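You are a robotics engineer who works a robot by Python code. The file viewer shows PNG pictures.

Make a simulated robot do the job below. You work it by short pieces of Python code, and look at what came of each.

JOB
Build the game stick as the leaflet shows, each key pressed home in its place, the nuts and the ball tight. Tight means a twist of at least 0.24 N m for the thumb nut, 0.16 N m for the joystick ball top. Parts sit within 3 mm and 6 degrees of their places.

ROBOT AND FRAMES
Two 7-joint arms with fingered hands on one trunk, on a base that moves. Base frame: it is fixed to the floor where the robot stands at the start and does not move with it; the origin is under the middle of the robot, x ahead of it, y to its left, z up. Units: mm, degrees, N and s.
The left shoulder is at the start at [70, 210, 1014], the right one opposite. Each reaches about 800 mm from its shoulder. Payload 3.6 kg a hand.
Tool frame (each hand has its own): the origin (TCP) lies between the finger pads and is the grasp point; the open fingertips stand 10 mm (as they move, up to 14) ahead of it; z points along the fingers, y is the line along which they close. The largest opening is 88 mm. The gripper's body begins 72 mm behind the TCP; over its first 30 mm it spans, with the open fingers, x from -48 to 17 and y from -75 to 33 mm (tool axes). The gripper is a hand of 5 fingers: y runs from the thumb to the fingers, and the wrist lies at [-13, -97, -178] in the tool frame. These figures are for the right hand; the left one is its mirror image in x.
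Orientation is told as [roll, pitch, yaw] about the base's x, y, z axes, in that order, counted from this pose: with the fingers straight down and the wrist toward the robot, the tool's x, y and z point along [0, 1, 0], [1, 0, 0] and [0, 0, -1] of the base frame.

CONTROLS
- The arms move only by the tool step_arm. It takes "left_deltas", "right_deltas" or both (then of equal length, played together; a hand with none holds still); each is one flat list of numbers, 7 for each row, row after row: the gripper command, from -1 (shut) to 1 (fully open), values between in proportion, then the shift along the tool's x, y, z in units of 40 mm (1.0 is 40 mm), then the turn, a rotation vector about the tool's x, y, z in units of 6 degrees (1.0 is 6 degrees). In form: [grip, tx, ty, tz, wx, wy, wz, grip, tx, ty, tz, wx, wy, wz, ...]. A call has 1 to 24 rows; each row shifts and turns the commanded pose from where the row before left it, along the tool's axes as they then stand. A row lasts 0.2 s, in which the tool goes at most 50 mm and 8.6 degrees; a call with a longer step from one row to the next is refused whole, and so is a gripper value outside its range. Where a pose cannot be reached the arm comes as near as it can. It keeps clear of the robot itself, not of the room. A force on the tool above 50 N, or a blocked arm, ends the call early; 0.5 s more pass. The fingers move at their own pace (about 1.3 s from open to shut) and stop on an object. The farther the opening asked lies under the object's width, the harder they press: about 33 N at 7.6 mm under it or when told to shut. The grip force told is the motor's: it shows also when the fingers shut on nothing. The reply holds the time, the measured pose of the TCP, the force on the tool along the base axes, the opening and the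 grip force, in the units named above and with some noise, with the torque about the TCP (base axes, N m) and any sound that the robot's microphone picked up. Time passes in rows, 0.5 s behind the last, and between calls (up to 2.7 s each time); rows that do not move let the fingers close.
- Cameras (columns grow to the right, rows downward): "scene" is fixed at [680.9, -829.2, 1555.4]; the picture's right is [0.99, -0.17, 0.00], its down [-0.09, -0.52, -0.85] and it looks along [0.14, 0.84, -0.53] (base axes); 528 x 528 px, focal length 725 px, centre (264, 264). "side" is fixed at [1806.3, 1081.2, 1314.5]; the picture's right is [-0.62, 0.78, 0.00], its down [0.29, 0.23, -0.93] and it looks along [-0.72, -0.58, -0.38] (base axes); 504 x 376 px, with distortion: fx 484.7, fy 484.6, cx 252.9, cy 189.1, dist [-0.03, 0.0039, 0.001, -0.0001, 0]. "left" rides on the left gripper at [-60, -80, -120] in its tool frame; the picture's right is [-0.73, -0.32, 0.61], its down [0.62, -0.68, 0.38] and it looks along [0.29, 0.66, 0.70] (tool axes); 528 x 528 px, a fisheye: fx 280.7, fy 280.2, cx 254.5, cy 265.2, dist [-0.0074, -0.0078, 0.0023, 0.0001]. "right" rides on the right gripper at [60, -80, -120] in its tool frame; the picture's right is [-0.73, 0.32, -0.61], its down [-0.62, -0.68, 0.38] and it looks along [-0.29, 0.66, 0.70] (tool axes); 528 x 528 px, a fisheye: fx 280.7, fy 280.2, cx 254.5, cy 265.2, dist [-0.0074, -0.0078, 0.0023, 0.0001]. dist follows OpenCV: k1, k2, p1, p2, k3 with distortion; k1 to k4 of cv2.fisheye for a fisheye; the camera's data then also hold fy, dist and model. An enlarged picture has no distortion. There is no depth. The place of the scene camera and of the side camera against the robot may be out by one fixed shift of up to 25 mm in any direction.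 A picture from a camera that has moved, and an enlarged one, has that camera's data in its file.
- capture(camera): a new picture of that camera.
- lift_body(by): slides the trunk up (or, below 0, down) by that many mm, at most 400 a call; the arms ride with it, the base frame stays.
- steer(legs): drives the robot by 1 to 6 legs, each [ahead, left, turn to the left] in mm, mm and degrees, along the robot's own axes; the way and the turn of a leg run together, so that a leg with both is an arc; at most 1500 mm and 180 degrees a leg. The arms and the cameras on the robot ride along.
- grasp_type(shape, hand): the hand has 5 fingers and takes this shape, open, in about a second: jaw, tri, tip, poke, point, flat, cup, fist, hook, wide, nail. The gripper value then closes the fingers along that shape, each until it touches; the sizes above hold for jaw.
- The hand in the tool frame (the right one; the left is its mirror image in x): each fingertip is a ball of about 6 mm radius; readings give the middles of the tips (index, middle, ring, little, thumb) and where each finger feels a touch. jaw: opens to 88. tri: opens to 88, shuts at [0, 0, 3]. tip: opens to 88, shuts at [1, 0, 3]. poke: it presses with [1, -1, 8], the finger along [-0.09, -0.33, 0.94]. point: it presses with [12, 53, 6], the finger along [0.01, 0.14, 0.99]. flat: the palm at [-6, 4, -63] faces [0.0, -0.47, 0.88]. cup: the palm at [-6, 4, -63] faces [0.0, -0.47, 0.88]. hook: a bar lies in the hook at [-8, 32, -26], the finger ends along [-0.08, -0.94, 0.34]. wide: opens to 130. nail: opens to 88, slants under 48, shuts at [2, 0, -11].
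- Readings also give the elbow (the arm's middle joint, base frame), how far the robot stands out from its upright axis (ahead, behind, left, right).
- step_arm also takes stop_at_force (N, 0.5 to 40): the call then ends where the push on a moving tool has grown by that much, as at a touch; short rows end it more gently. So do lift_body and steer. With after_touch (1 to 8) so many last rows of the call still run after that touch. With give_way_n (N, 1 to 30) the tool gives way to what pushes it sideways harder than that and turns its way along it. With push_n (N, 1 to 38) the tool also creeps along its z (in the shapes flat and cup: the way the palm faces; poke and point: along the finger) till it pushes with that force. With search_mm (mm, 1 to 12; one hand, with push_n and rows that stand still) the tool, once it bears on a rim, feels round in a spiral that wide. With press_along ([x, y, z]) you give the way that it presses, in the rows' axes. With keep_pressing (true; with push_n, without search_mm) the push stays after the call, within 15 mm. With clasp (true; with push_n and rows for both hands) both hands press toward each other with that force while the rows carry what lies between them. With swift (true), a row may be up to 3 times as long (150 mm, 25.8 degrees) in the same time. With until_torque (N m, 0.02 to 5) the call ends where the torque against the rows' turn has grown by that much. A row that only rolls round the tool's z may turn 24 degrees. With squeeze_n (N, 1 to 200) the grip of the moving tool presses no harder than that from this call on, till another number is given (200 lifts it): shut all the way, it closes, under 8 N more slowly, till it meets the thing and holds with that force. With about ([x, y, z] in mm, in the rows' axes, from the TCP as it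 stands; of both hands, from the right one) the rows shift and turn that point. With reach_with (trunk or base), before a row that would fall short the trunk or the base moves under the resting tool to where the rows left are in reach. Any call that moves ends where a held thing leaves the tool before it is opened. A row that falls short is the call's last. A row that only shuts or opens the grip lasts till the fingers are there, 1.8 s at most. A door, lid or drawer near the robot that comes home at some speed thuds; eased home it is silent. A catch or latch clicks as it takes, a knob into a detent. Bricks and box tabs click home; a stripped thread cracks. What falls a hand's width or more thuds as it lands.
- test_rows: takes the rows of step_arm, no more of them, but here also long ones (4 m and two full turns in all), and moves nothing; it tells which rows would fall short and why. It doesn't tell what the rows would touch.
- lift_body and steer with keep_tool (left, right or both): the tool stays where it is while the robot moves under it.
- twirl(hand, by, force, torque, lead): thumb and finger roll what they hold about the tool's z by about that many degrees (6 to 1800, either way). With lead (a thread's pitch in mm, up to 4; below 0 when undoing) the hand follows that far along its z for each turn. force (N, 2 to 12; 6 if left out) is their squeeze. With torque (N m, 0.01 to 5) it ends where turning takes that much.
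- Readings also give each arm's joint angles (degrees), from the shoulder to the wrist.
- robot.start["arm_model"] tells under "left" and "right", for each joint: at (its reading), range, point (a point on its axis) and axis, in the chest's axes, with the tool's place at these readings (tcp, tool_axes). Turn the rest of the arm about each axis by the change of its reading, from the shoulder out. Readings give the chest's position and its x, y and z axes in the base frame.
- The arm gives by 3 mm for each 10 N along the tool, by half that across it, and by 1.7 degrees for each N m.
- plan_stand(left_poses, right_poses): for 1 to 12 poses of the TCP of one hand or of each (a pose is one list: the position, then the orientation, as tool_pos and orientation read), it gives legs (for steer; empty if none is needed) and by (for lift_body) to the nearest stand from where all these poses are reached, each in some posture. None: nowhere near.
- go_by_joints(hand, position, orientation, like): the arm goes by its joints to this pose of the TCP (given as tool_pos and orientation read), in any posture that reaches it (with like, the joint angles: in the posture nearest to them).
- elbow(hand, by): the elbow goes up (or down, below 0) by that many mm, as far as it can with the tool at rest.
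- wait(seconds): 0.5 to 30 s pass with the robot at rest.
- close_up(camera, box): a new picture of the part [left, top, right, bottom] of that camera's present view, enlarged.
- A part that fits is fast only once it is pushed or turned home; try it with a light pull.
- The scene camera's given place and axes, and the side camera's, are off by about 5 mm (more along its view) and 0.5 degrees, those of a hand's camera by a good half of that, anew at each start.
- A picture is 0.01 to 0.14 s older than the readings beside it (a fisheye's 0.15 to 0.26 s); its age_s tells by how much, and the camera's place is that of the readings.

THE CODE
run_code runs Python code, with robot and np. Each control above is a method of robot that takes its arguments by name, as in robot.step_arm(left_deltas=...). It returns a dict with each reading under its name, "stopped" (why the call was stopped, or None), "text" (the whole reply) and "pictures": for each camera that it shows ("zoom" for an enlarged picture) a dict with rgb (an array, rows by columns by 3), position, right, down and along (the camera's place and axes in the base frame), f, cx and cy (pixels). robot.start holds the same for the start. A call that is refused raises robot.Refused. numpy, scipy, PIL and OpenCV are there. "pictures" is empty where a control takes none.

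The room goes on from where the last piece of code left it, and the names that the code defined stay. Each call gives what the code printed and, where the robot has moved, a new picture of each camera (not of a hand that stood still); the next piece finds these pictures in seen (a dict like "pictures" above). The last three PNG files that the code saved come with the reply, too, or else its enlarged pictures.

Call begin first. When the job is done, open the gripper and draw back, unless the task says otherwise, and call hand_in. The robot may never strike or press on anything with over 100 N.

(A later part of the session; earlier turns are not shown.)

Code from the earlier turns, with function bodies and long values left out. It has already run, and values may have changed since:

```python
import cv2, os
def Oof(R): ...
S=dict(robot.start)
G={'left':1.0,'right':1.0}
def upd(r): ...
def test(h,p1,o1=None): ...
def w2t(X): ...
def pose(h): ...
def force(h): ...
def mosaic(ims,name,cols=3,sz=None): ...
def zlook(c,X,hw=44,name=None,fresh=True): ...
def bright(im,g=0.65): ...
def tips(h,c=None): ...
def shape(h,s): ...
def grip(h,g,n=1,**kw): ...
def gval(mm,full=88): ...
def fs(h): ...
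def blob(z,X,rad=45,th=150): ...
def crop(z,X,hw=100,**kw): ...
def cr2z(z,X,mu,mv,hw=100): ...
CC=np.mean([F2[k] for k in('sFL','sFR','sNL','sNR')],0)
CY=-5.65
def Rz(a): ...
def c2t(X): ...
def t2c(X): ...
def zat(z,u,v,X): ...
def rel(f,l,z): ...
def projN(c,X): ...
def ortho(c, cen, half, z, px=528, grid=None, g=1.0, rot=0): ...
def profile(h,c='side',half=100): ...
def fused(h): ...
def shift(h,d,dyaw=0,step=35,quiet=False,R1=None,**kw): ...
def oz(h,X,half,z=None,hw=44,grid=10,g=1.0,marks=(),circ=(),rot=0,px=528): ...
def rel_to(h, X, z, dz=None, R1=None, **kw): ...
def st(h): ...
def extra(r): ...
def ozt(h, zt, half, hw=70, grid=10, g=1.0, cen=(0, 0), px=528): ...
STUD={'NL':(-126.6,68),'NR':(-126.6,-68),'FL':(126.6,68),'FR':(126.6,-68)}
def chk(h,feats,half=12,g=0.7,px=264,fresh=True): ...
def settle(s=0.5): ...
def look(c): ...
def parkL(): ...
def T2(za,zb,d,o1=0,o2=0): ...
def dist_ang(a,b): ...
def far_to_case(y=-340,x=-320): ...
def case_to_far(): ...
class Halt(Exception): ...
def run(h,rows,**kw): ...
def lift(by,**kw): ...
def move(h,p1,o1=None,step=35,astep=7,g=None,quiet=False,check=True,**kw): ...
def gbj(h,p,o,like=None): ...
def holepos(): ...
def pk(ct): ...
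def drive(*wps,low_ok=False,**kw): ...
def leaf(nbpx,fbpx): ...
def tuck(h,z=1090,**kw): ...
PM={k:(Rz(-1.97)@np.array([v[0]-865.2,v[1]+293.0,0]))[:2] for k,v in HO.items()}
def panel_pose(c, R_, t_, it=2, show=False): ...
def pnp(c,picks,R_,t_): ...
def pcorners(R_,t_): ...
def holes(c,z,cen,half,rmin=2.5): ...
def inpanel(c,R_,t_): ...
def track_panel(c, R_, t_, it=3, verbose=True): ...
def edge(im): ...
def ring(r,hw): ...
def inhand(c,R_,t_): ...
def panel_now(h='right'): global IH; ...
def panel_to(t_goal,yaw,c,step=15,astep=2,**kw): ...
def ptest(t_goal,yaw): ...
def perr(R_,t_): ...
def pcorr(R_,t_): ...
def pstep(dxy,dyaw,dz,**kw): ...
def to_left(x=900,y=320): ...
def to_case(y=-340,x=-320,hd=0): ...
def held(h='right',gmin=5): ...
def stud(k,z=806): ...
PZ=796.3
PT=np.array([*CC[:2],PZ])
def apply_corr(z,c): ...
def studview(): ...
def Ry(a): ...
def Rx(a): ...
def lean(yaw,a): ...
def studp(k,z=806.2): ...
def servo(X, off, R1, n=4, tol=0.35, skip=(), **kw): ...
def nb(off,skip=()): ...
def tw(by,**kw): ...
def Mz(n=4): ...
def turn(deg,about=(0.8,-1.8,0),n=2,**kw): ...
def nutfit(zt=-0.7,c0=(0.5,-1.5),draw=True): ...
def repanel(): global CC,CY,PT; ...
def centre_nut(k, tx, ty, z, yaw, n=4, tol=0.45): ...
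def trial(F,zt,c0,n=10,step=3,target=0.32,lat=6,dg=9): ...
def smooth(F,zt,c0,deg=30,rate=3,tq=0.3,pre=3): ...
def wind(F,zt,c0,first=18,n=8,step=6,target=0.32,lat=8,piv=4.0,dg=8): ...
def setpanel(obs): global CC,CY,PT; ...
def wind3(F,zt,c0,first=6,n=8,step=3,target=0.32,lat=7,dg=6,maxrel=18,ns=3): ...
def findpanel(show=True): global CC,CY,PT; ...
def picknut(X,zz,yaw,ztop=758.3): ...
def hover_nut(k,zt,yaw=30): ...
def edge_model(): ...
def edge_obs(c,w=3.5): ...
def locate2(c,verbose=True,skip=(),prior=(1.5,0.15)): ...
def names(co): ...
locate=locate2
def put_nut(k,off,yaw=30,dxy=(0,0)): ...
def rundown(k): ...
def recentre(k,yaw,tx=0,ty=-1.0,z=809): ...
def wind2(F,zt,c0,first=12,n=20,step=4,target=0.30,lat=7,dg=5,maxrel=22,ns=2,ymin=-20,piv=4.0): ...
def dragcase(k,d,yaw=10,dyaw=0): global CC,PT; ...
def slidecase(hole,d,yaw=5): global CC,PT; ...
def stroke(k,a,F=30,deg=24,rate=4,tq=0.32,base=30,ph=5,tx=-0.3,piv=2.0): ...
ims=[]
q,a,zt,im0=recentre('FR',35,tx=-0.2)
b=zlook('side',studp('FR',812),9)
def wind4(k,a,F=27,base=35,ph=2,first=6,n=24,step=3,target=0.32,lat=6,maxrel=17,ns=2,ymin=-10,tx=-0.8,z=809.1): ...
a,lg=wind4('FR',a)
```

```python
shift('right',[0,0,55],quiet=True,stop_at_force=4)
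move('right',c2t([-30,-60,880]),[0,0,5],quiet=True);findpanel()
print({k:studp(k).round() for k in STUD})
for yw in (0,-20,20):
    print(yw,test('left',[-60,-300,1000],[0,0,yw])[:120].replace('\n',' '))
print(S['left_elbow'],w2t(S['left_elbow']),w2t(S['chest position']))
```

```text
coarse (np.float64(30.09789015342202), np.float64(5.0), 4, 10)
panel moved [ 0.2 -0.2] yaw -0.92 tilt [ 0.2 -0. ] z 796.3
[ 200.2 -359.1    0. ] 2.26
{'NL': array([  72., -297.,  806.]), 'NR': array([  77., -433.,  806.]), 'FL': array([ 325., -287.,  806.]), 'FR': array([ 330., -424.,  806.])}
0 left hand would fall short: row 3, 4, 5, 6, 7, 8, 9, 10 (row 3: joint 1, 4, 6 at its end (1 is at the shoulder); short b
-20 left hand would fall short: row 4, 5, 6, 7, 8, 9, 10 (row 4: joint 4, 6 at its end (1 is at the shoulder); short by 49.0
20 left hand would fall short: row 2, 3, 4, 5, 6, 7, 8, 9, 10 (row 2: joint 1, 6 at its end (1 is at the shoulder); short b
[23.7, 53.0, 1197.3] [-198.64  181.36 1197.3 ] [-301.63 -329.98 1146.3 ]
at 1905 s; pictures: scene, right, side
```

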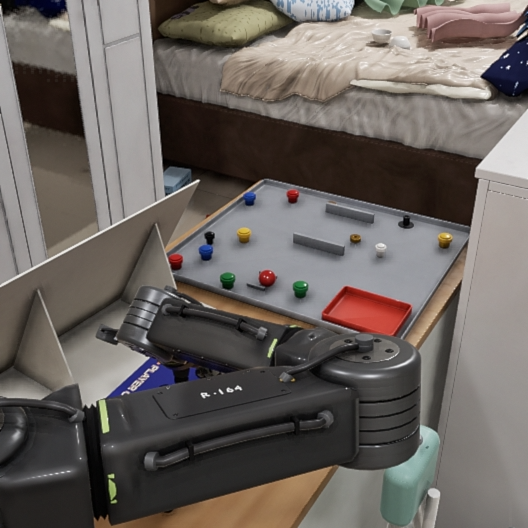

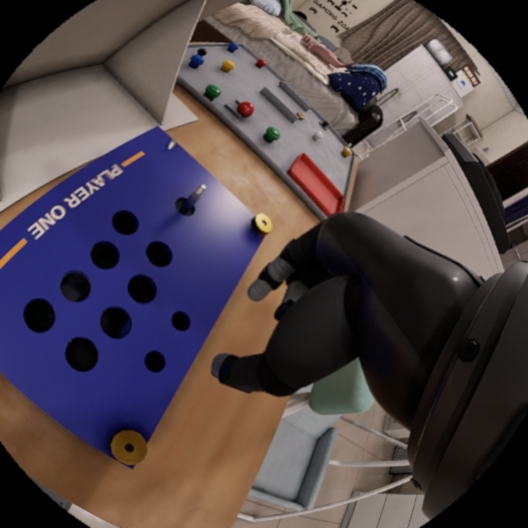

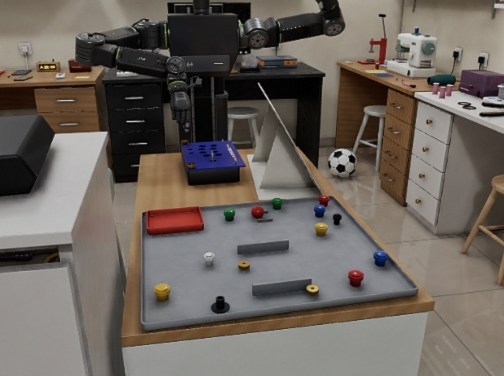

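```python
def dragnut(k,d,yaw=25,dyaw=0):
    global CC,PT,CY
    shape('right','tri');grip('right',gval(42),squeeze_n=14)
    move('right',studp(k,860),[0,0,yaw],quiet=True);move('right',studp(k,822),[0,0,yaw],quiet=True)
    servo(studp(k,809),np.array([0,1.0,0]),[0,0,yaw],tol=0.9,n=3,stop_at_force=3)
    grip('right',-1,squeeze_n=14);grip('right',-1,n=3)
    try: shift('right',[d[0],d[1],0],dyaw=dyaw,step=3,stop_at_force=16);grip('right',gval(42))
    except Halt as e: print(e)
    shift('right',[0,0,60],quiet=True,stop_at_force=4);shape('right','tip');grip('right',gval(38))
    CC=CC+np.array([d[0],d[1],0])*0.5;PT=np.r_[CC[:2],PZ];CY+=dyaw*0.7
    move('right',c2t([-30,-60,880]),[0,0,5],quiet=True);findpanel()
dragnut('FR',(0,-38),dyaw=-6)
move('right',studp('FR',860),[0,0,30],quiet=True)
for P_,o in (([100,-200,1130],[0,0,0]),([100,-330,1100],[0,0,0]),([100,-330,830],[0,0,0])): print(test('left',P_,o)[:160].replace('\n',' '))
```

```text
tri [[7.2, 48.0, 2.8], [-8.5, 45.7, 2.9], [-20.5, -6.1, -46.7], [-31.1, -6.7, -52.5], [0.5, -50.4, 1.2]] 84.6
err [ -3.62  -3.04 -14.38] ori [-0.3  0.1 25.1]
err [0.41 0.29 0.69] ori [-0.3  0.  25. ]
right pos [ 332.1 -447.5  810.4] ori [-0.1  0.2 21.3] F [ 0.  -1.7  1.1] M [ 0.02 -0.02 -0.03] gap 5.7 gf 13.9 STOP stopped in row 9 (right hand): the held thing left the tool; the commanded pose is now the measured one
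stopped in row 9 (right hand): the held thing left the tool; the commanded pose is now the measured one
tip [[1.5, 45.9, 2.8], [-8.2, -4.2, -39.0], [-21.2, -6.7, -46.7], [-31.3, -5.7, -54.1], [-0.2, -45.6, 2.6]] 79.1
coarse (np.float64(31.174022479229755), np.float64(5.0), -2, 18)
panel moved [ 1.6 -0.3] yaw -0.91 tilt [0.3 0. ] z 796.2
[ 199.8 -360.4    0. ] 2.15
every row is in reach left fingertips at the last pose, as now bent (base frame): [[547.0, 58.0, 1128.0], [537.0, 69.0, 1127.0], [489.0, 35.0, 1176.0], [481.0, 
every row is in reach left fingertips at the last pose, as now bent (base frame): [[645.0, -27.0, 1098.0], [634.0, -17.0, 1097.0], [587.0, -50.0, 1146.0], [579.
left hand would fall short: row 4, 5, 6, 7 (row 4: joint 4 at its end (1 is at the shoulder); short by 10.0 mm and 1.0 degrees; another posture of the arm reach
at 1927 s; pictures: scene, right, side
```

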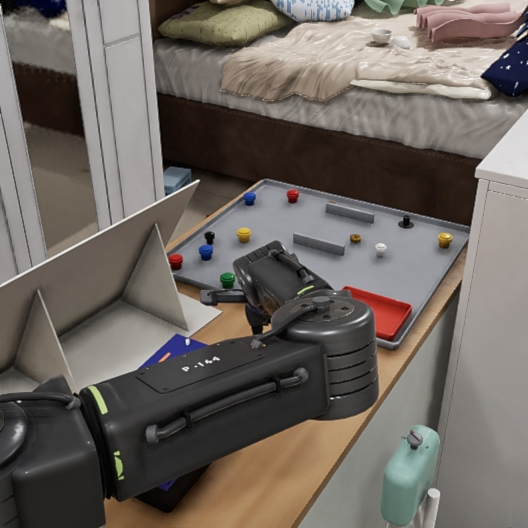

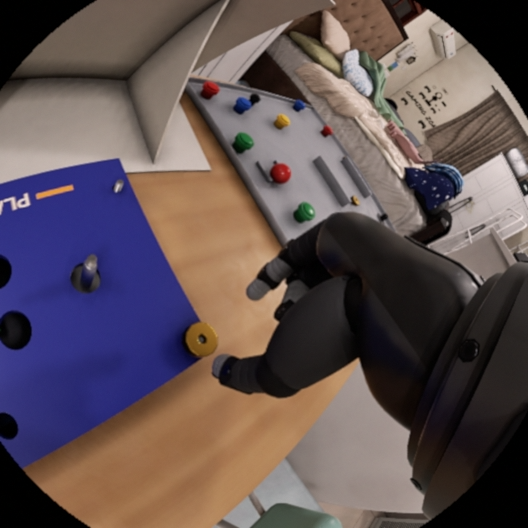

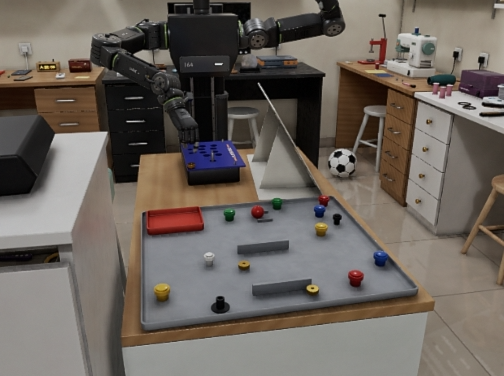

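```python
move('right',c2t([-10,-40,870]),[0,0,40],quiet=True)
shape('right','poke')
def slidecase(hole,d,yaw=5,depth=15,extra=5):
    global CC,PT
    tipo=np.array(S['right_fingertips'][0]);H_=c2t([*PM[hole][:2],0]);u=np.array([d[0],d[1],0.])/np.hypot(*d)
    move('right',H_+[0,0,830],[0,0,yaw],quiet=True)
    servo(H_+[0,0,808]+1*u,tipo,[0,0,yaw],tol=1.2,n=2,stop_at_force=3)
    r=shift('right',[0,0,-depth],step=3,stop_at_force=3)
    if r['stopped']: raise Halt('touched')
    shift('right',np.r_[d,0]+extra*u,step=3,stop_at_force=25)
    shift('right',-(extra+2)*u,quiet=True);shift('right',[0,0,60],quiet=True,stop_at_force=6)
    CC=CC+np.array([d[0],d[1],0])*0.7;PT=np.r_[CC[:2],PZ]
    move('right',c2t([-30,-60,880]),[0,0,5],quiet=True);findpanel()
slidecase('B1',np.array([2,-26.]),yaw=45,depth=14)
shape('right','tip');grip('right',gval(38))
```

```text
poke [[2.0, 4.2, 4.0], [-7.2, -3.5, -37.6], [-21.1, -5.8, -40.4], [-32.8, -6.6, -46.6], [10.6, 0.9, -31.8]] 0.0
err [ -2.07  -5.23 -16.88] ori [-0.1  0.1 44.8]
err [ 0.41 -0.03 -0.57] ori [-0.   0.2 45.3]
right pos [ 214.9 -371.3  799.3] ori [ 0.   0.2 45.3] F [ 0.1 -0.4 -0.7] M [-0.02  0.02  0.  ] gap 0.0 gf 0.0 
right pos [ 216.9 -400.3  804.5] ori [ 0.1 -0.1 45.4] F [1.2 1.5 5.8] M [-0.07  0.08  0.02] gap 0.0 gf 0.1 
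coarse (np.float64(31.232745676787488), np.float64(1.0), -2, 20)
panel moved [ 1.3 -0.8] yaw -0.91 tilt [0.  0.1] z 796.1
[ 200.5 -359.4    0. ] 2.23
tip [[-0.2, 47.0, 3.0], [-7.6, -2.8, -39.6], [-20.9, -5.3, -45.7], [-30.6, -7.2, -52.2], [0.5, -47.9, 2.0]] 80.6
at 1946 s; pictures: scene, right, side
```

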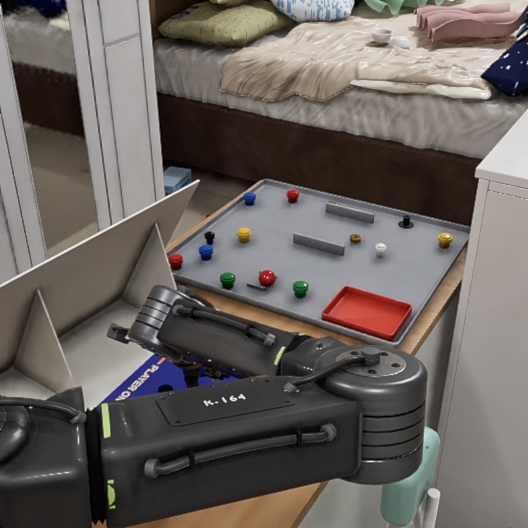

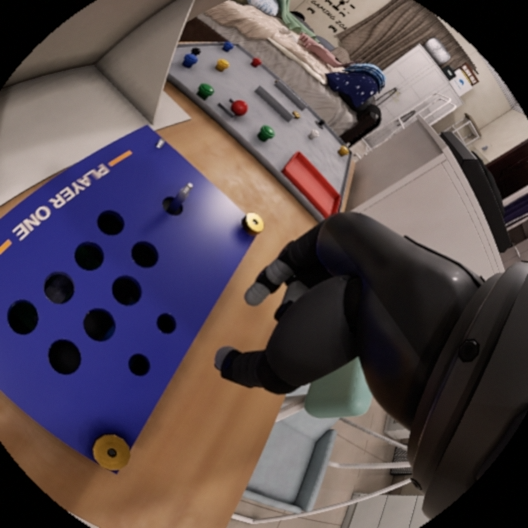

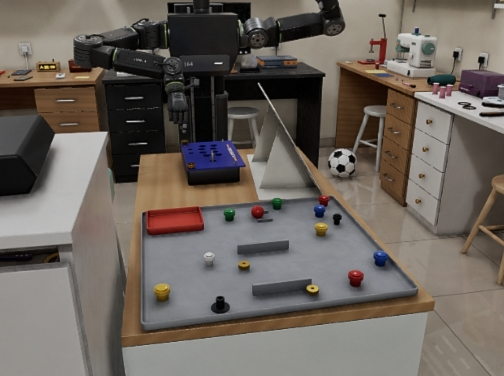

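```python
move('right',c2t([-10,-40,870]),[0,0,40],quiet=True)
shape('right','poke')
slidecase('B1',np.array([2,-26.]),yaw=45,depth=19.5)
shape('right','tip');grip('right',gval(38))
```

```text
poke [[2.1, 2.4, 3.4], [-7.8, -3.2, -36.2], [-21.2, -5.8, -41.8], [-31.9, -7.3, -46.1], [8.9, 1.3, -32.8]] 0.1
err [  0.02  -5.88 -17.16] ori [-0.1  0.2 45.1]
err [ 0.08  0.77 -0.12] ori [-0.   0.2 45. ]
right pos [ 215.9 -371.7  794.6] ori [ 0.   0.3 44.9] F [-0.2  0.4  0.1] M [ 0.03 -0.02 -0.01] gap 0.1 gf 0.1 
right pos [ 216.5 -399.5  794.7] ori [ 0.1  0.1 45.2] F [-2.7  7.7  2.7] M [-0.25 -0.11 -0.01] gap 0.1 gf 0.1 
coarse (np.float64(30.31524618724753), np.float64(1.0), 4, -2)
panel moved [ 2.1 -0.8] yaw -1.12 tilt [0.  0.1] z 795.8
[ 208.  -380.4    0. ] 2.11
tip [[0.5, 43.8, 3.7], [-7.9, -2.5, -39.8], [-21.3, -4.6, -46.5], [-31.5, -7.4, -51.2], [0.4, -47.0, 2.0]] 79.1
at 1966 s; pictures: scene, side
```

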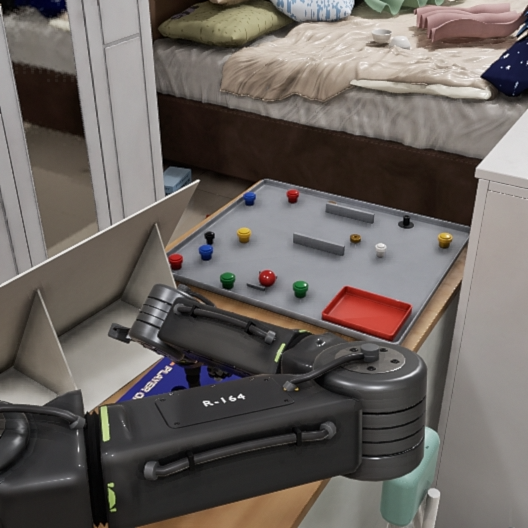

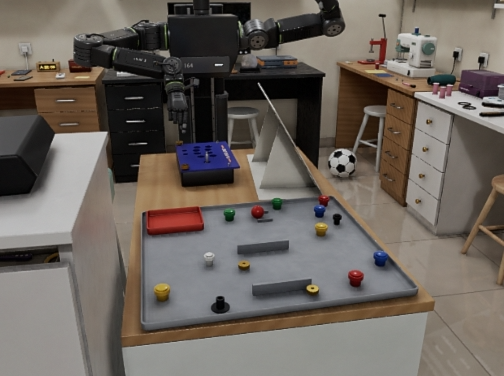

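```python
grip('right',gval(38),squeeze_n=6);tuck('right');print(S['right_joint angles'])
to_left(x=980,y=310)
N3=np.array([857,-346.5,758.3])
print(test('right',[857,-346.5,770],[0,0,-90])[:100])
move('right',[857,-346.5,812],[0,0,-90])
zz,im=oz('right',N3,30,hw=40,grid=5);print(zz['tool'][0],S['right_joint angles'])
mosaic([im,look('right')['rgb']],'a.png',2)
```

```text
right pos [ 161.1 -527.4 1087.3] ori [ 0.3  0.1 -0.3] F [0.4 1.3 0.1] M [ 0.01 -0.    0.  ] gap 38.6 gf 0.0 
[132.0, 58.6, -113.7, 127.0, 80.1, -72.7, 69.6]
base [858. 367.] heading -91.0 chest z 1150.9 stop None
base [978. 312.] heading -90.0 chest z 1149.9 stop None
every row is in reach
right fingertips at the last pose, as now bent (base frame): [[1136.0, 484.0, 
right pos [ 858.7 -346.9  813.3] ori [  0.2  -0.1 -90.2] F [ 0.2  0.4 -0.4] M [-0.   -0.01 -0.05] gap 38.6 gf 0.0 
[ 859.36 -347.65  813.63] [90.3, 22.1, -121.6, 72.3, 58.8, -41.2, 75.2]
at 1990 s; pictures: scene, right, left, side, a.png
```

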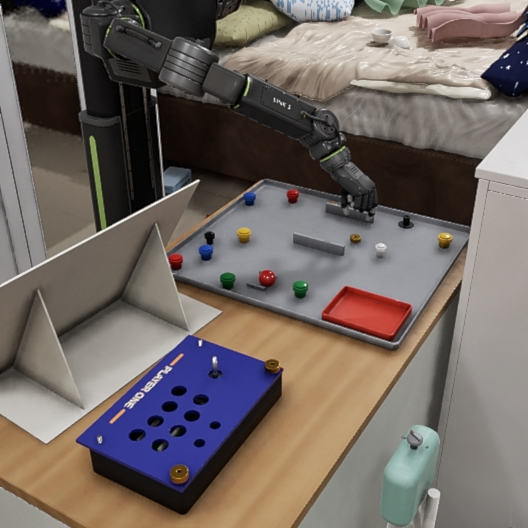

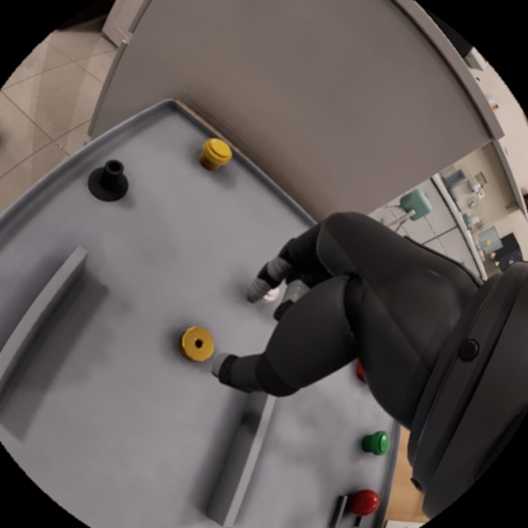

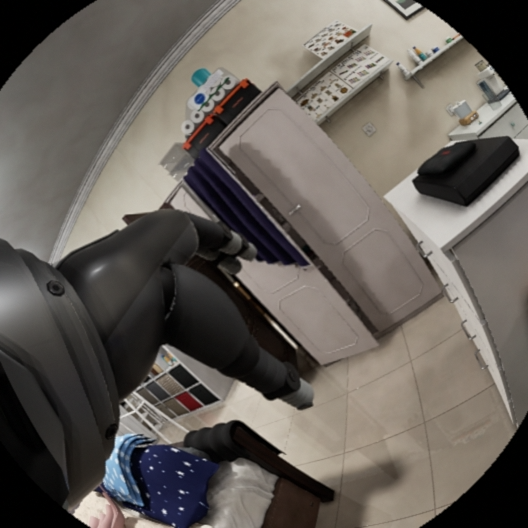

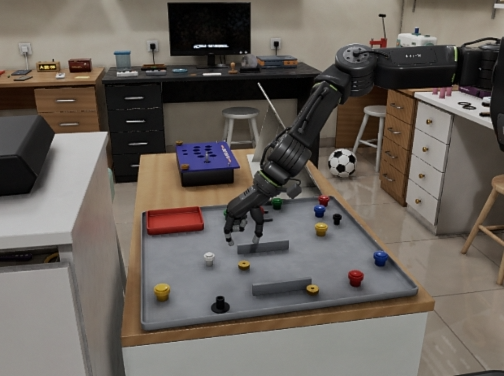

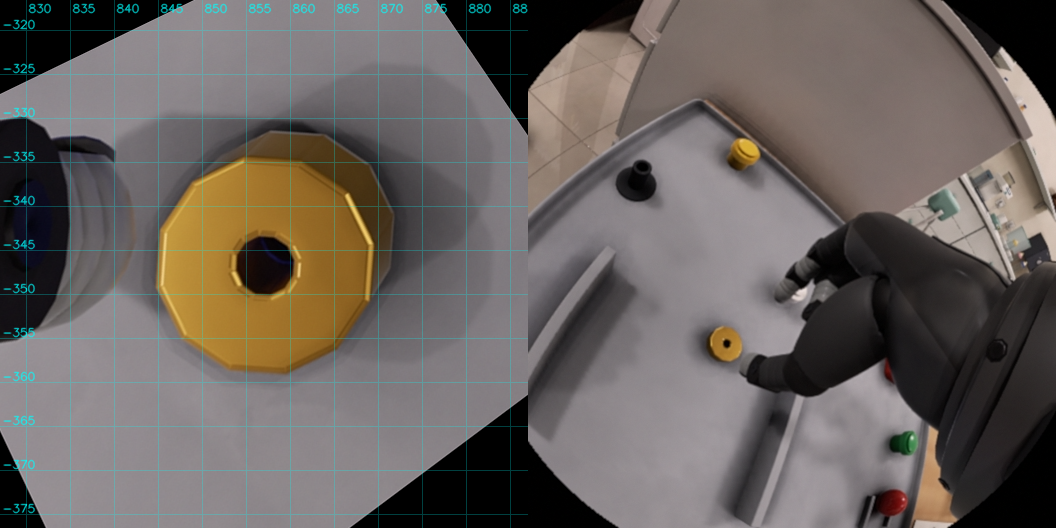

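```python
zt,q,im=picknut([857.1,-346.7],zz,-93)
assert S['right_touch'][0] and S['right_touch'][4] and abs(q[0])<2.2 and 15<S['right_finger_gap']<24 or abs(q[0])<1.5
shift('right',[0,0,80],quiet=True);tuck('right')
to_case(y=-330,x=-310);print(S['right_touch'])
move('right',c2t([60,-40,1000]),[0,0,15],quiet=True)
off=hover_nut('FL',zt)
```

```text
above [-0.5 -0.8 12.1  1.9] -1.9
above [ 0.8 -0.6 12.2 29.9] 0.1
above [-0.2 -1.7 11.9 30.6] -0.6
touch [ 856.4 -345.6  754.8] True [[2.4, 26.5, 10.6], None, None, None, None]
right pos [ 855.  -346.9  792. ] ori [ -0.3   0.1 -94.9] F [ 0.3 -0.2 -0.2] M [-0.02 -0.01  0.  ] gap 20.9 gf 5.5 
[[0.2, 12.3, 2.3], None, None, None, [-0.1, -12.2, 1.3]]
zt -2.1 in hand [ 0.15 -0.15 12.22 -1.21]
right pos [ 786.5 -159.3 1088.2] ori [  0.   -0.1 -90. ] F [-0.2 -1.1 -0.1] M [ 0.01  0.01 -0.05] gap 20.5 gf 5.4 
base [-460.  374.] heading -88.1 chest z 1149.2 stop None
base [-468. -321.] heading -1.5 chest z 1149.6 stop None
base [-304. -330.] heading 0.5 chest z 1149.4 stop None
[[0.3, 11.8, 2.6], None, None, None, [-0.4, -11.8, 2.0]]
off [-0.2   0.08 10.17] [[-0.9, 11.5, 3.0], None, None, None, [0.2, -12.1, 1.5]]
err [-0.31 -0.36 -5.98] ori [-0.  -0.3 30.2]
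err [0.77 0.11 0.04] ori [-0.1  0.3 29.7]
err [ 0.08 -0.52  0.06] ori [-0.1 -0.1 30.2]
[ 332.8 -308.8  806.2]
at 2034 s; pictures: scene, right, left, side, a.png
```

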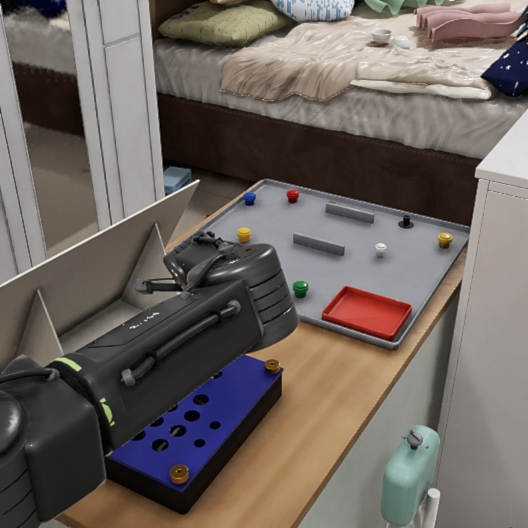

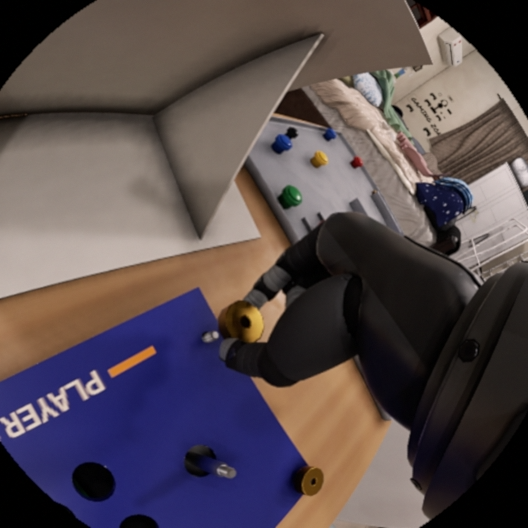

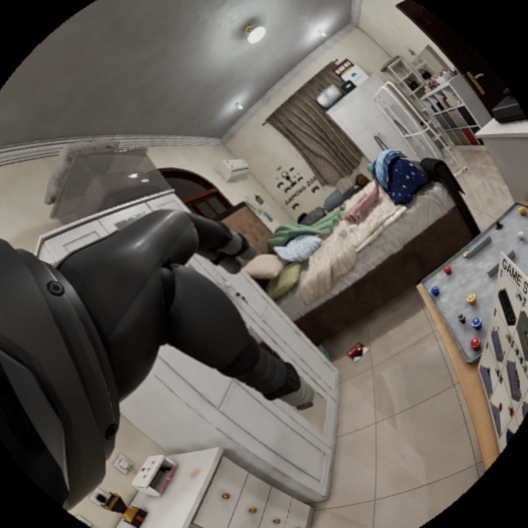

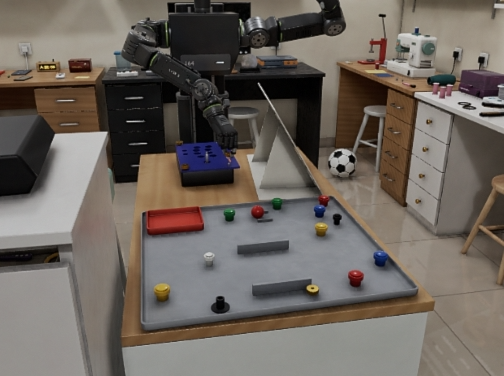

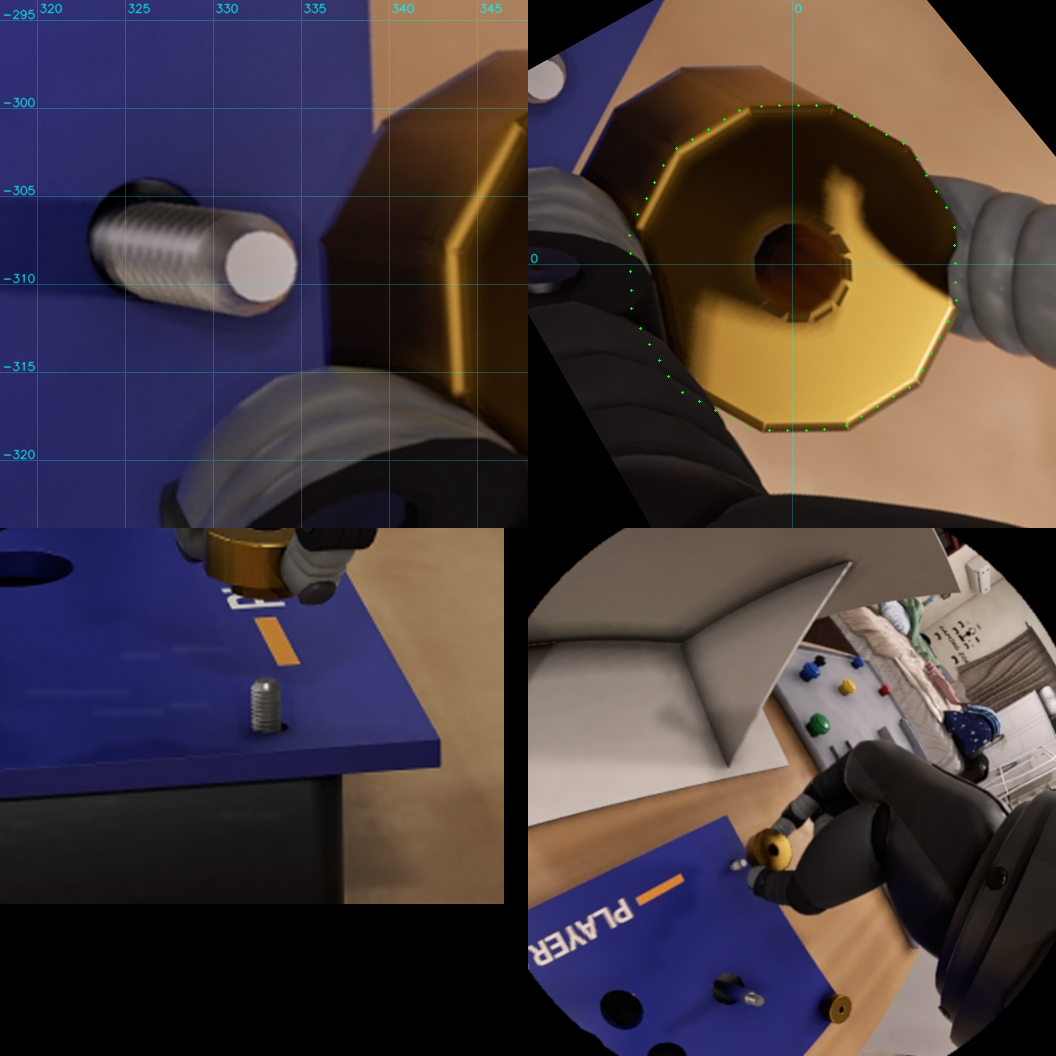

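```python
zb=put_nut('FL',off)
assert zb<802.5
def rundown(k,total=1300):
    done=0
    for by in (700,total-700):
        r=tw(by,lead=1,force=6)
        if r['stopped']: break
    c=locate(look('right'),verbose=False);print(c['tool'][0].round(1))
    q,a,im=nutfit(zt=c['tool'][0][2]-808.6,c0=(0,-1));print(q.round(1),round(a,1))
    b=zlook('side',studp(k,812),9);mosaic([im,b['rgb']],'b.png',2);return a
a=rundown('FL')
```

```text
err [  0.08  -0.53 -17.93] ori [-0.1 -0.1 30.2]
err [0.71 0.04 0.85] ori [-0.1 -0.1 30.2]
err [-0.65 -0.04  0.66] ori [ 0.4  0.  29.7]
err [-0.26  0.24 -0.4 ] ori [-0.1  0.1 30.2]
pt [ 332.4  -309.71  800.74] F [ 0.67 -0.25  1.26] M [0.04, 0.0, -0.03] gap 18.0 [0.6, 13.0, 2.8] [1.1, -12.4, 2.0]
[ 0.6  0.7 11.9 -0. ] None
['fingers rolled: 702.0', 'strokes: 17'] None
right pos [ 332.7 -309.7  808.3] ori [-0.   0.1 30.2] F [0.7 0.1 0.8] M [-0.01 -0.01  0.02] gap 26.8 gf 0.0 
['fingers rolled: 600.0', 'strokes: 14'] None
right pos [ 331.6 -308.7  807.5] ori [ -0.1   0.1 -16. ] F [ 0.2 -0.8 -0.2] M [0.   0.01 0.01] gap 30.3 gf 0.1 
[ 332.4 -308.2  807.1]
[-1.4  0.3 11.9  3.9] 10.0
at 2115 s; pictures: scene, right, side, a.png, b.png
```

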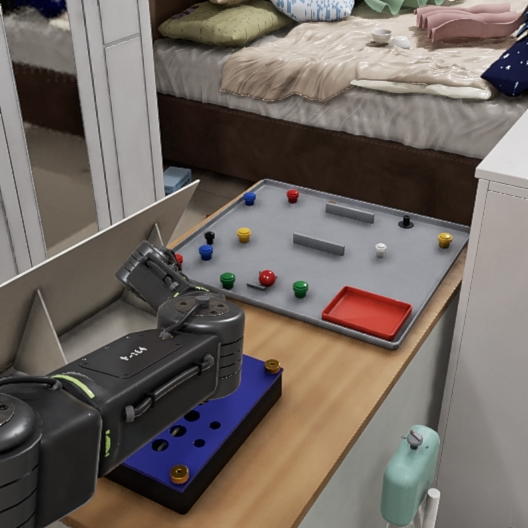

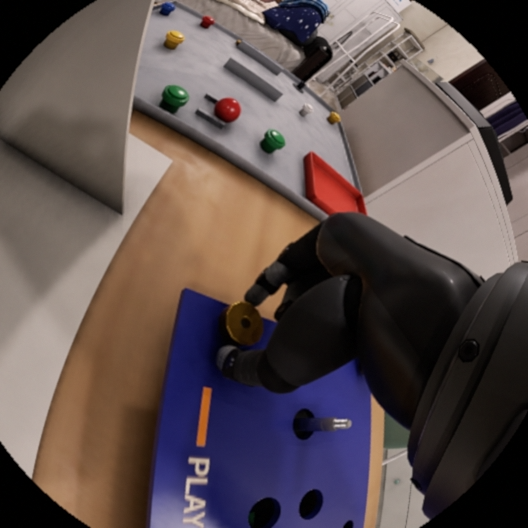

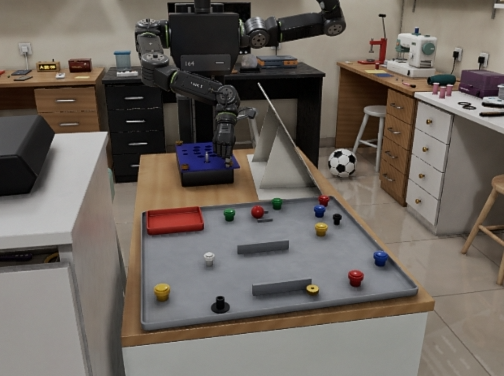

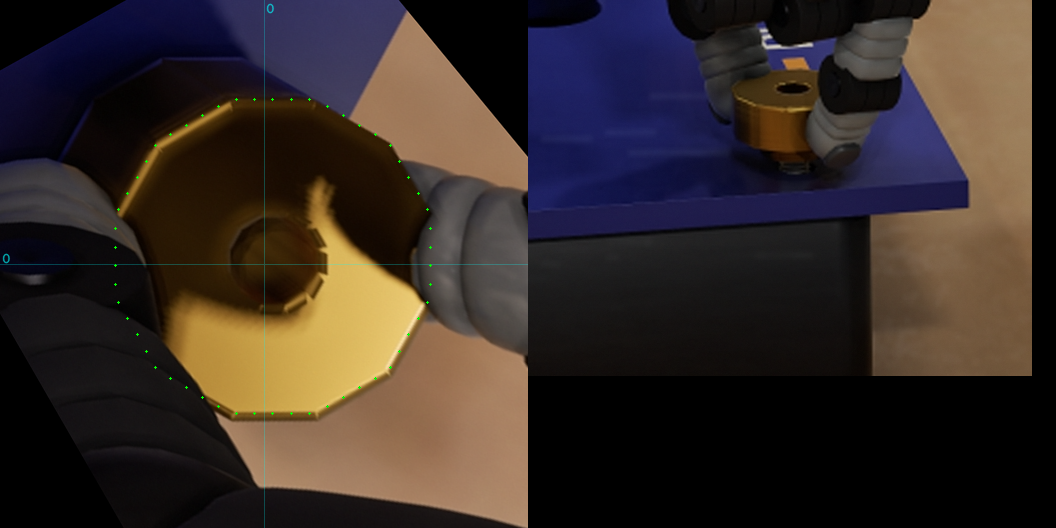

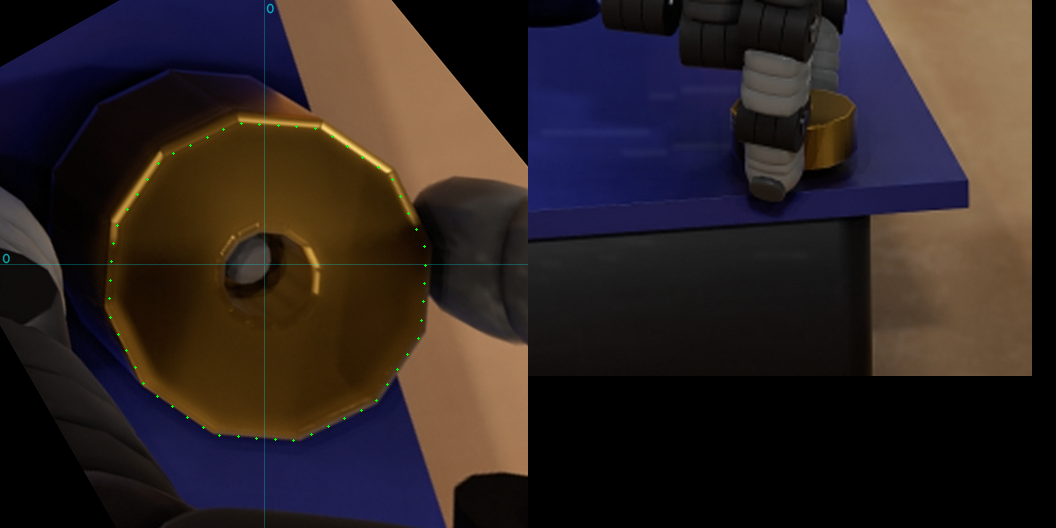

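```python
def thumb_shift(im0,im):
    f=lambda I:cv2.Sobel(cv2.GaussianBlur(np.log(I.astype(np.float32).mean(2)+8),(0,0),2),cv2.CV_32F,0,1)
    T_=f(im0)[205:320,22:75];s=cv2.matchTemplate(f(im)[165:420,0:110],T_,cv2.TM_CCOEFF_NORMED);_,mx,_,(u,v)=cv2.minMaxLoc(s)
    return -(v-40)/13.2,mx
def wind5(k,a,F=27,base=40,ph=2,n=30,target=0.33,lat=6.5,ns=2,ymin=-8,z=809.0,oi_max=3.7,ot_max=5.2):
    yaw=a+ph+30*np.round((base-a-ph)/30)
    p,R=pose('right');move('right',p,[0,0,yaw],quiet=True)
    q,a,zt,im0=centre_nut(k,-0.7,-1.0,z,yaw,n=4,tol=0.5)
    m0=Mz(2);m0[:3]=0
    grip('right',-1,squeeze_n=F);grip('right',-1,n=3);m=Mz(1)-m0;q,a,im=nutfit(zt=zt,c0=q[:2]);ims=[im];lg=[]
    yw=lambda:Oof(pose('right')[1])[2]
    relw=-((yw()-a+15)%30-15);dt=0;mx=1
    def offs(): s=18*np.sin(np.radians(relw));return s+q[0]+0.5,s+dt-q[0]
    def pr(i): print(i,'yaw %.1f'%yw(),'rel %.1f'%relw,'Mz %.2f'%m[2],'Ft',(pose('right')[1].T@m[3:]).round(1),'nut',q[:2].round(1),'ang %.1f'%a,'dt %.1f (%.2f)'%(dt,mx),'oi %.1f ot %.1f'%offs())
    pr('g')
    for i in range(n):
        oi,ot=offs();tx=(dt-2)/2;room=(oi_max+ot_max-oi-ot)/2/18*57.3
        if room<1.0: break
        deg=float(np.clip(room*0.75,1.5,6));f=pose('right')[1].T@m[3:];t=np.clip(f[:2]/14,-0.5,0.5);t[0]+=np.clip(0.6*(q[0]-tx),-0.7,0.7)
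        y0=yw()
        r=upd(robot.step_arm(right_deltas=[-1,t[0]/80,t[1]/80,0,0,0,deg/12]*2,about=[float(q[0]),float(q[1]),0]))
        ex=[l for l in r['text'].split('\n') if 'sound' in l or 'heard' in l or 'crack' in l]
        if ex or r['stopped']: print(ex,r['stopped'])
        m=Mz(ns)-m0;m[2]=(m[2]*ns+r['right_moment'][2])/(ns+1)
        q,a1,im=nutfit(zt=zt,c0=q[:2]);moved=(a-a1+8)%30-8;a=a1;lg.append((m[2],moved));ims.append(im);relw+=(y0-yw())-moved
        d_,mx=thumb_shift(ims[0],im)
        if mx>0.45: dt=d_
        pr(i)
        if m[2]>target or r['stopped'] or ex or np.hypot(m[3],m[4])>lat or abs(q[0]-tx)>2.5 or yw()<ymin or S['right_finger_gap']<9: break
    grip('right',gval(38))
    q,a,im=nutfit(zt=zt,c0=q[:2])
    print('turned',round(sum(l[1] for l in lg),1),'peak',round(max(l[0] for l in lg),2),'after',q[:2].round(1),round(a,1))
    mosaic([ims[0],ims[len(ims)//2]]+ims[-2:],'a.png',2)
    return a,lg
grip('right',gval(38));shift('right',[0,0,1.5],quiet=True)
q,a,zt,im0=recentre('FL',42,tx=-0.7)
a,lg=wind5('FL',a,base=45)
```

```text
err [ 1.32  0.94 -0.43] ori [-0.3  0.  41.9]
err [-0.48  0.78 -0.53] ori [-0.3  0.  41.9]
end [ 0.67 -0.06  0.43]
centred [-1.1 -1.  12.   2.5] z 808.7 ang 9.4 True
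centred [-0.6 -1.  12.   2.1] z 809.1 ang 9.3 True
g yaw 41.4 rel -2.1 Mz 0.01 Ft [-1.   0.6 -0.1] nut [-0.7 -1.2] ang 9.3 dt 0.0 (1.00) oi -0.8 ot -0.0
0 yaw 35.5 rel 4.0 Mz 0.03 Ft [ 0.4  2.  -0.1] nut [-1.4 -0.8] ang 9.5 dt -1.6 (0.91) oi 0.4 ot 1.0
1 yaw 30.1 rel 7.2 Mz 0.13 Ft [-0.8  2.7 -1.4] nut [-1.9 -0.2] ang 7.3 dt -1.9 (0.89) oi 0.9 ot 2.3
2 yaw 23.8 rel 4.1 Mz 0.17 Ft [-3.1  0.3 -1.1] nut [-1.3 -0.5] ang 27.9 dt 0.1 (0.96) oi 0.5 ot 2.7
3 yaw 17.7 rel 6.0 Mz 0.17 Ft [-1.6 -0.5 -2.1] nut [-1.5 -0.5] ang 23.7 dt -0.6 (0.86) oi 0.9 ot 2.8
4 yaw 11.9 rel 9.3 Mz 0.20 Ft [-0.8 -1.  -1.8] nut [-2.1 -0.5] ang 21.2 dt -1.7 (0.65) oi 1.3 ot 3.3
5 yaw 7.0 rel 7.5 Mz 0.19 Ft [-2. -1. -0.] nut [-1.5 -0.7] ang 14.5 dt -0.6 (0.59) oi 1.4 ot 3.2
6 yaw 1.9 rel 7.7 Mz 0.23 Ft [-0.7 -0.8 -2. ] nut [-1.4 -0.5] ang 9.6 dt -0.5 (0.84) oi 1.5 ot 3.3
7 yaw -3.2 rel 6.5 Mz 0.24 Ft [-1.5 -1.2 -2.1] nut [-1.5 -1.1] ang 3.3 dt 0.1 (0.92) oi 1.0 ot 3.6
8 yaw -8.0 rel 7.1 Mz 0.24 Ft [-0.4 -2.3 -2.1] nut [-1.5 -0.7] ang 29.1 dt -0.2 (0.89) oi 1.3 ot 3.6
9 yaw -12.9 rel 11.3 Mz 0.25 Ft [ 0.5 -2.7 -1.7] nut [-1.7 -0.8] ang 28.4 dt -0.8 (0.82) oi 2.3 ot 4.4
turned 40.9 peak 0.25 after [-1.7 -1.1] 28.7
at 2157 s; pictures: scene, right, side, a.png
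```

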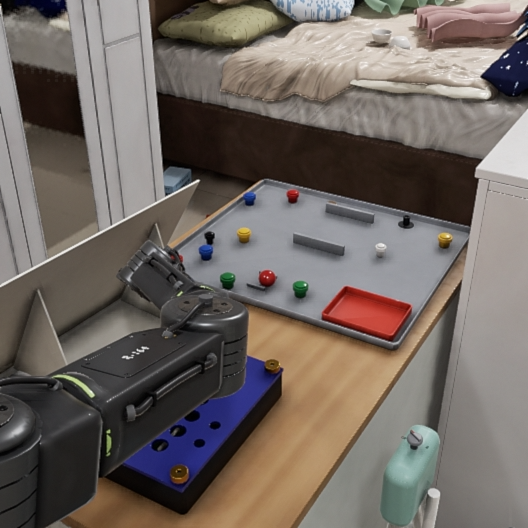

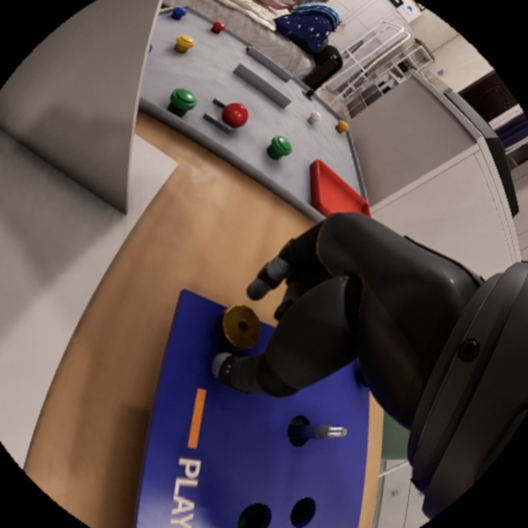

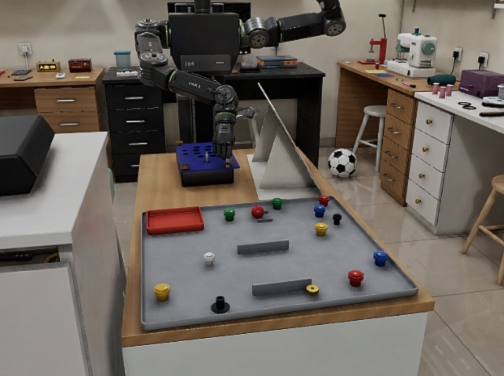

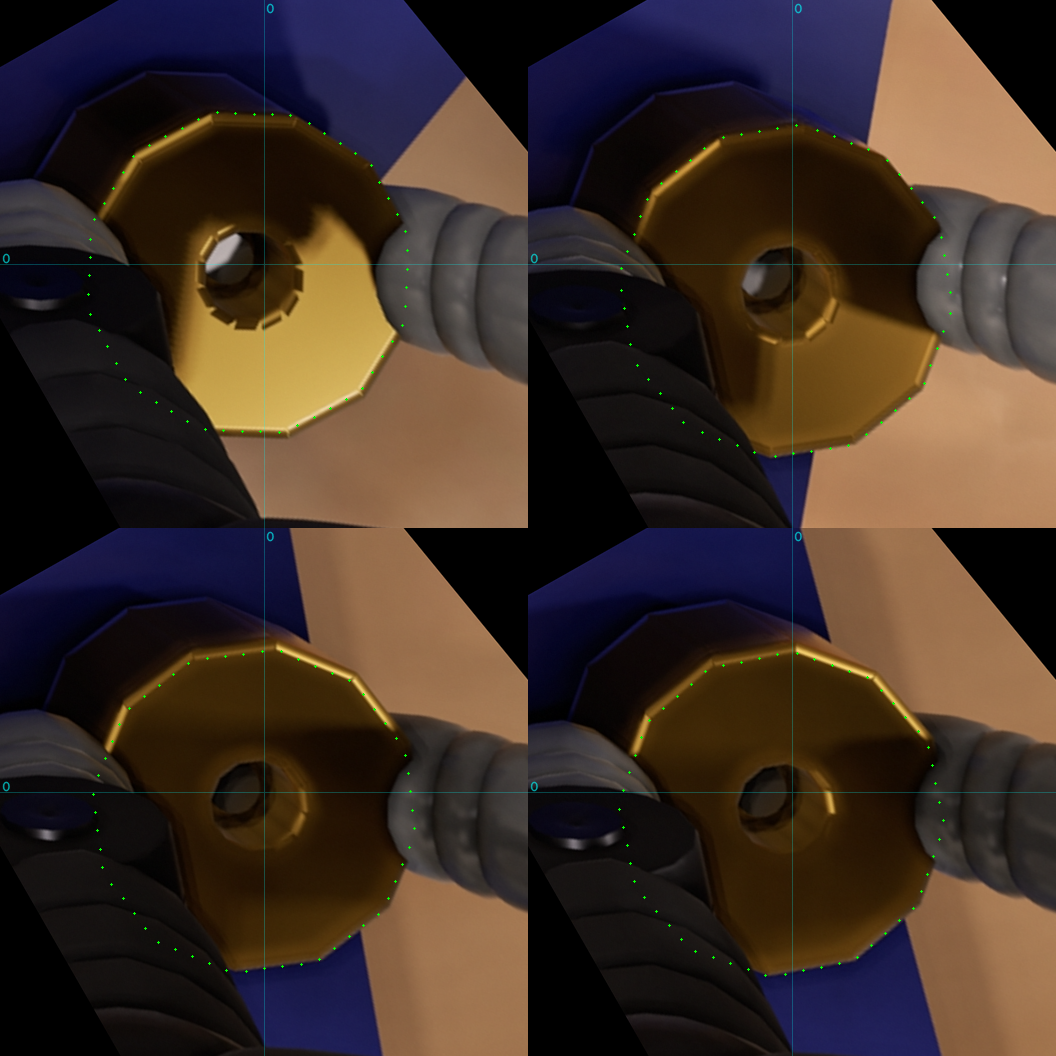

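```python
print(test('right',pose('right')[0],[0,0,61])[:100])
a,lg=wind5('FL',a,base=32,F=29)
```

```text
every row is in reach
right fingertips at the last pose, as now bent (base frame): [[736.0, 156.0, 8
centred [-0.5 -0.8 12.2  2.8] z 809.1 ang 28.0 True
g yaw 30.8 rel -2.1 Mz -0.03 Ft [ 0.5 -2.3  0.1] nut [-0.9 -0.6] ang 28.7 dt 0.0 (1.00) oi -1.1 ot 0.2
0 yaw 25.1 rel 2.8 Mz 0.05 Ft [ 1.6 -2.5  0.2] nut [-1.4 -0.7] ang 27.9 dt -1.4 (0.90) oi 0.0 ot 0.8
1 yaw 19.0 rel 8.4 Mz 0.15 Ft [ 0.7 -2.1  0.3] nut [-1.5 -0.8] ang 27.4 dt -1.7 (0.91) oi 1.6 ot 2.4
2 yaw 13.5 rel 11.8 Mz 0.26 Ft [-1.7 -1.9  0.4] nut [-1.5 -0.9] ang 25.3 dt -1.4 (0.67) oi 2.7 ot 3.7
3 yaw 10.6 rel 10.6 Mz 0.30 Ft [-2.7 -1.2  0. ] nut [-1.6 -0.6] ang 21.2 dt -1.1 (0.70) oi 2.2 ot 3.9
4 yaw 7.3 rel 10.9 Mz 0.31 Ft [-1.8 -1.8  0.3] nut [-1.4 -0.8] ang 18.2 dt -1.0 (0.67) oi 2.5 ot 3.8
5 yaw 4.0 rel 12.2 Mz 0.30 Ft [-2.2 -2.   0.1] nut [-1.5 -0.8] ang 16.2 dt -1.1 (0.81) oi 2.8 ot 4.3
6 yaw 1.9 rel 12.3 Mz 0.31 Ft [-2.4 -1.9  0. ] nut [-1.5 -0.8] ang 14.2 dt -1.1 (0.90) oi 2.8 ot 4.2
7 yaw -0.1 rel 11.7 Mz 0.32 Ft [-0.3  1.3  0.4] nut [-1.4 -0.4] ang 11.6 dt -1.1 (0.91) oi 2.7 ot 4.0
8 yaw -2.9 rel 10.9 Mz 0.34 Ft [-0.3 -2.   0.4] nut [-1.4 -1. ] ang 8.0 dt -1.1 (0.90) oi 2.5 ot 3.7
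turned 20.7 peak 0.34 after [-1.3 -0.9] 9.7
at 2191 s; pictures: scene, right, side, a.png
```

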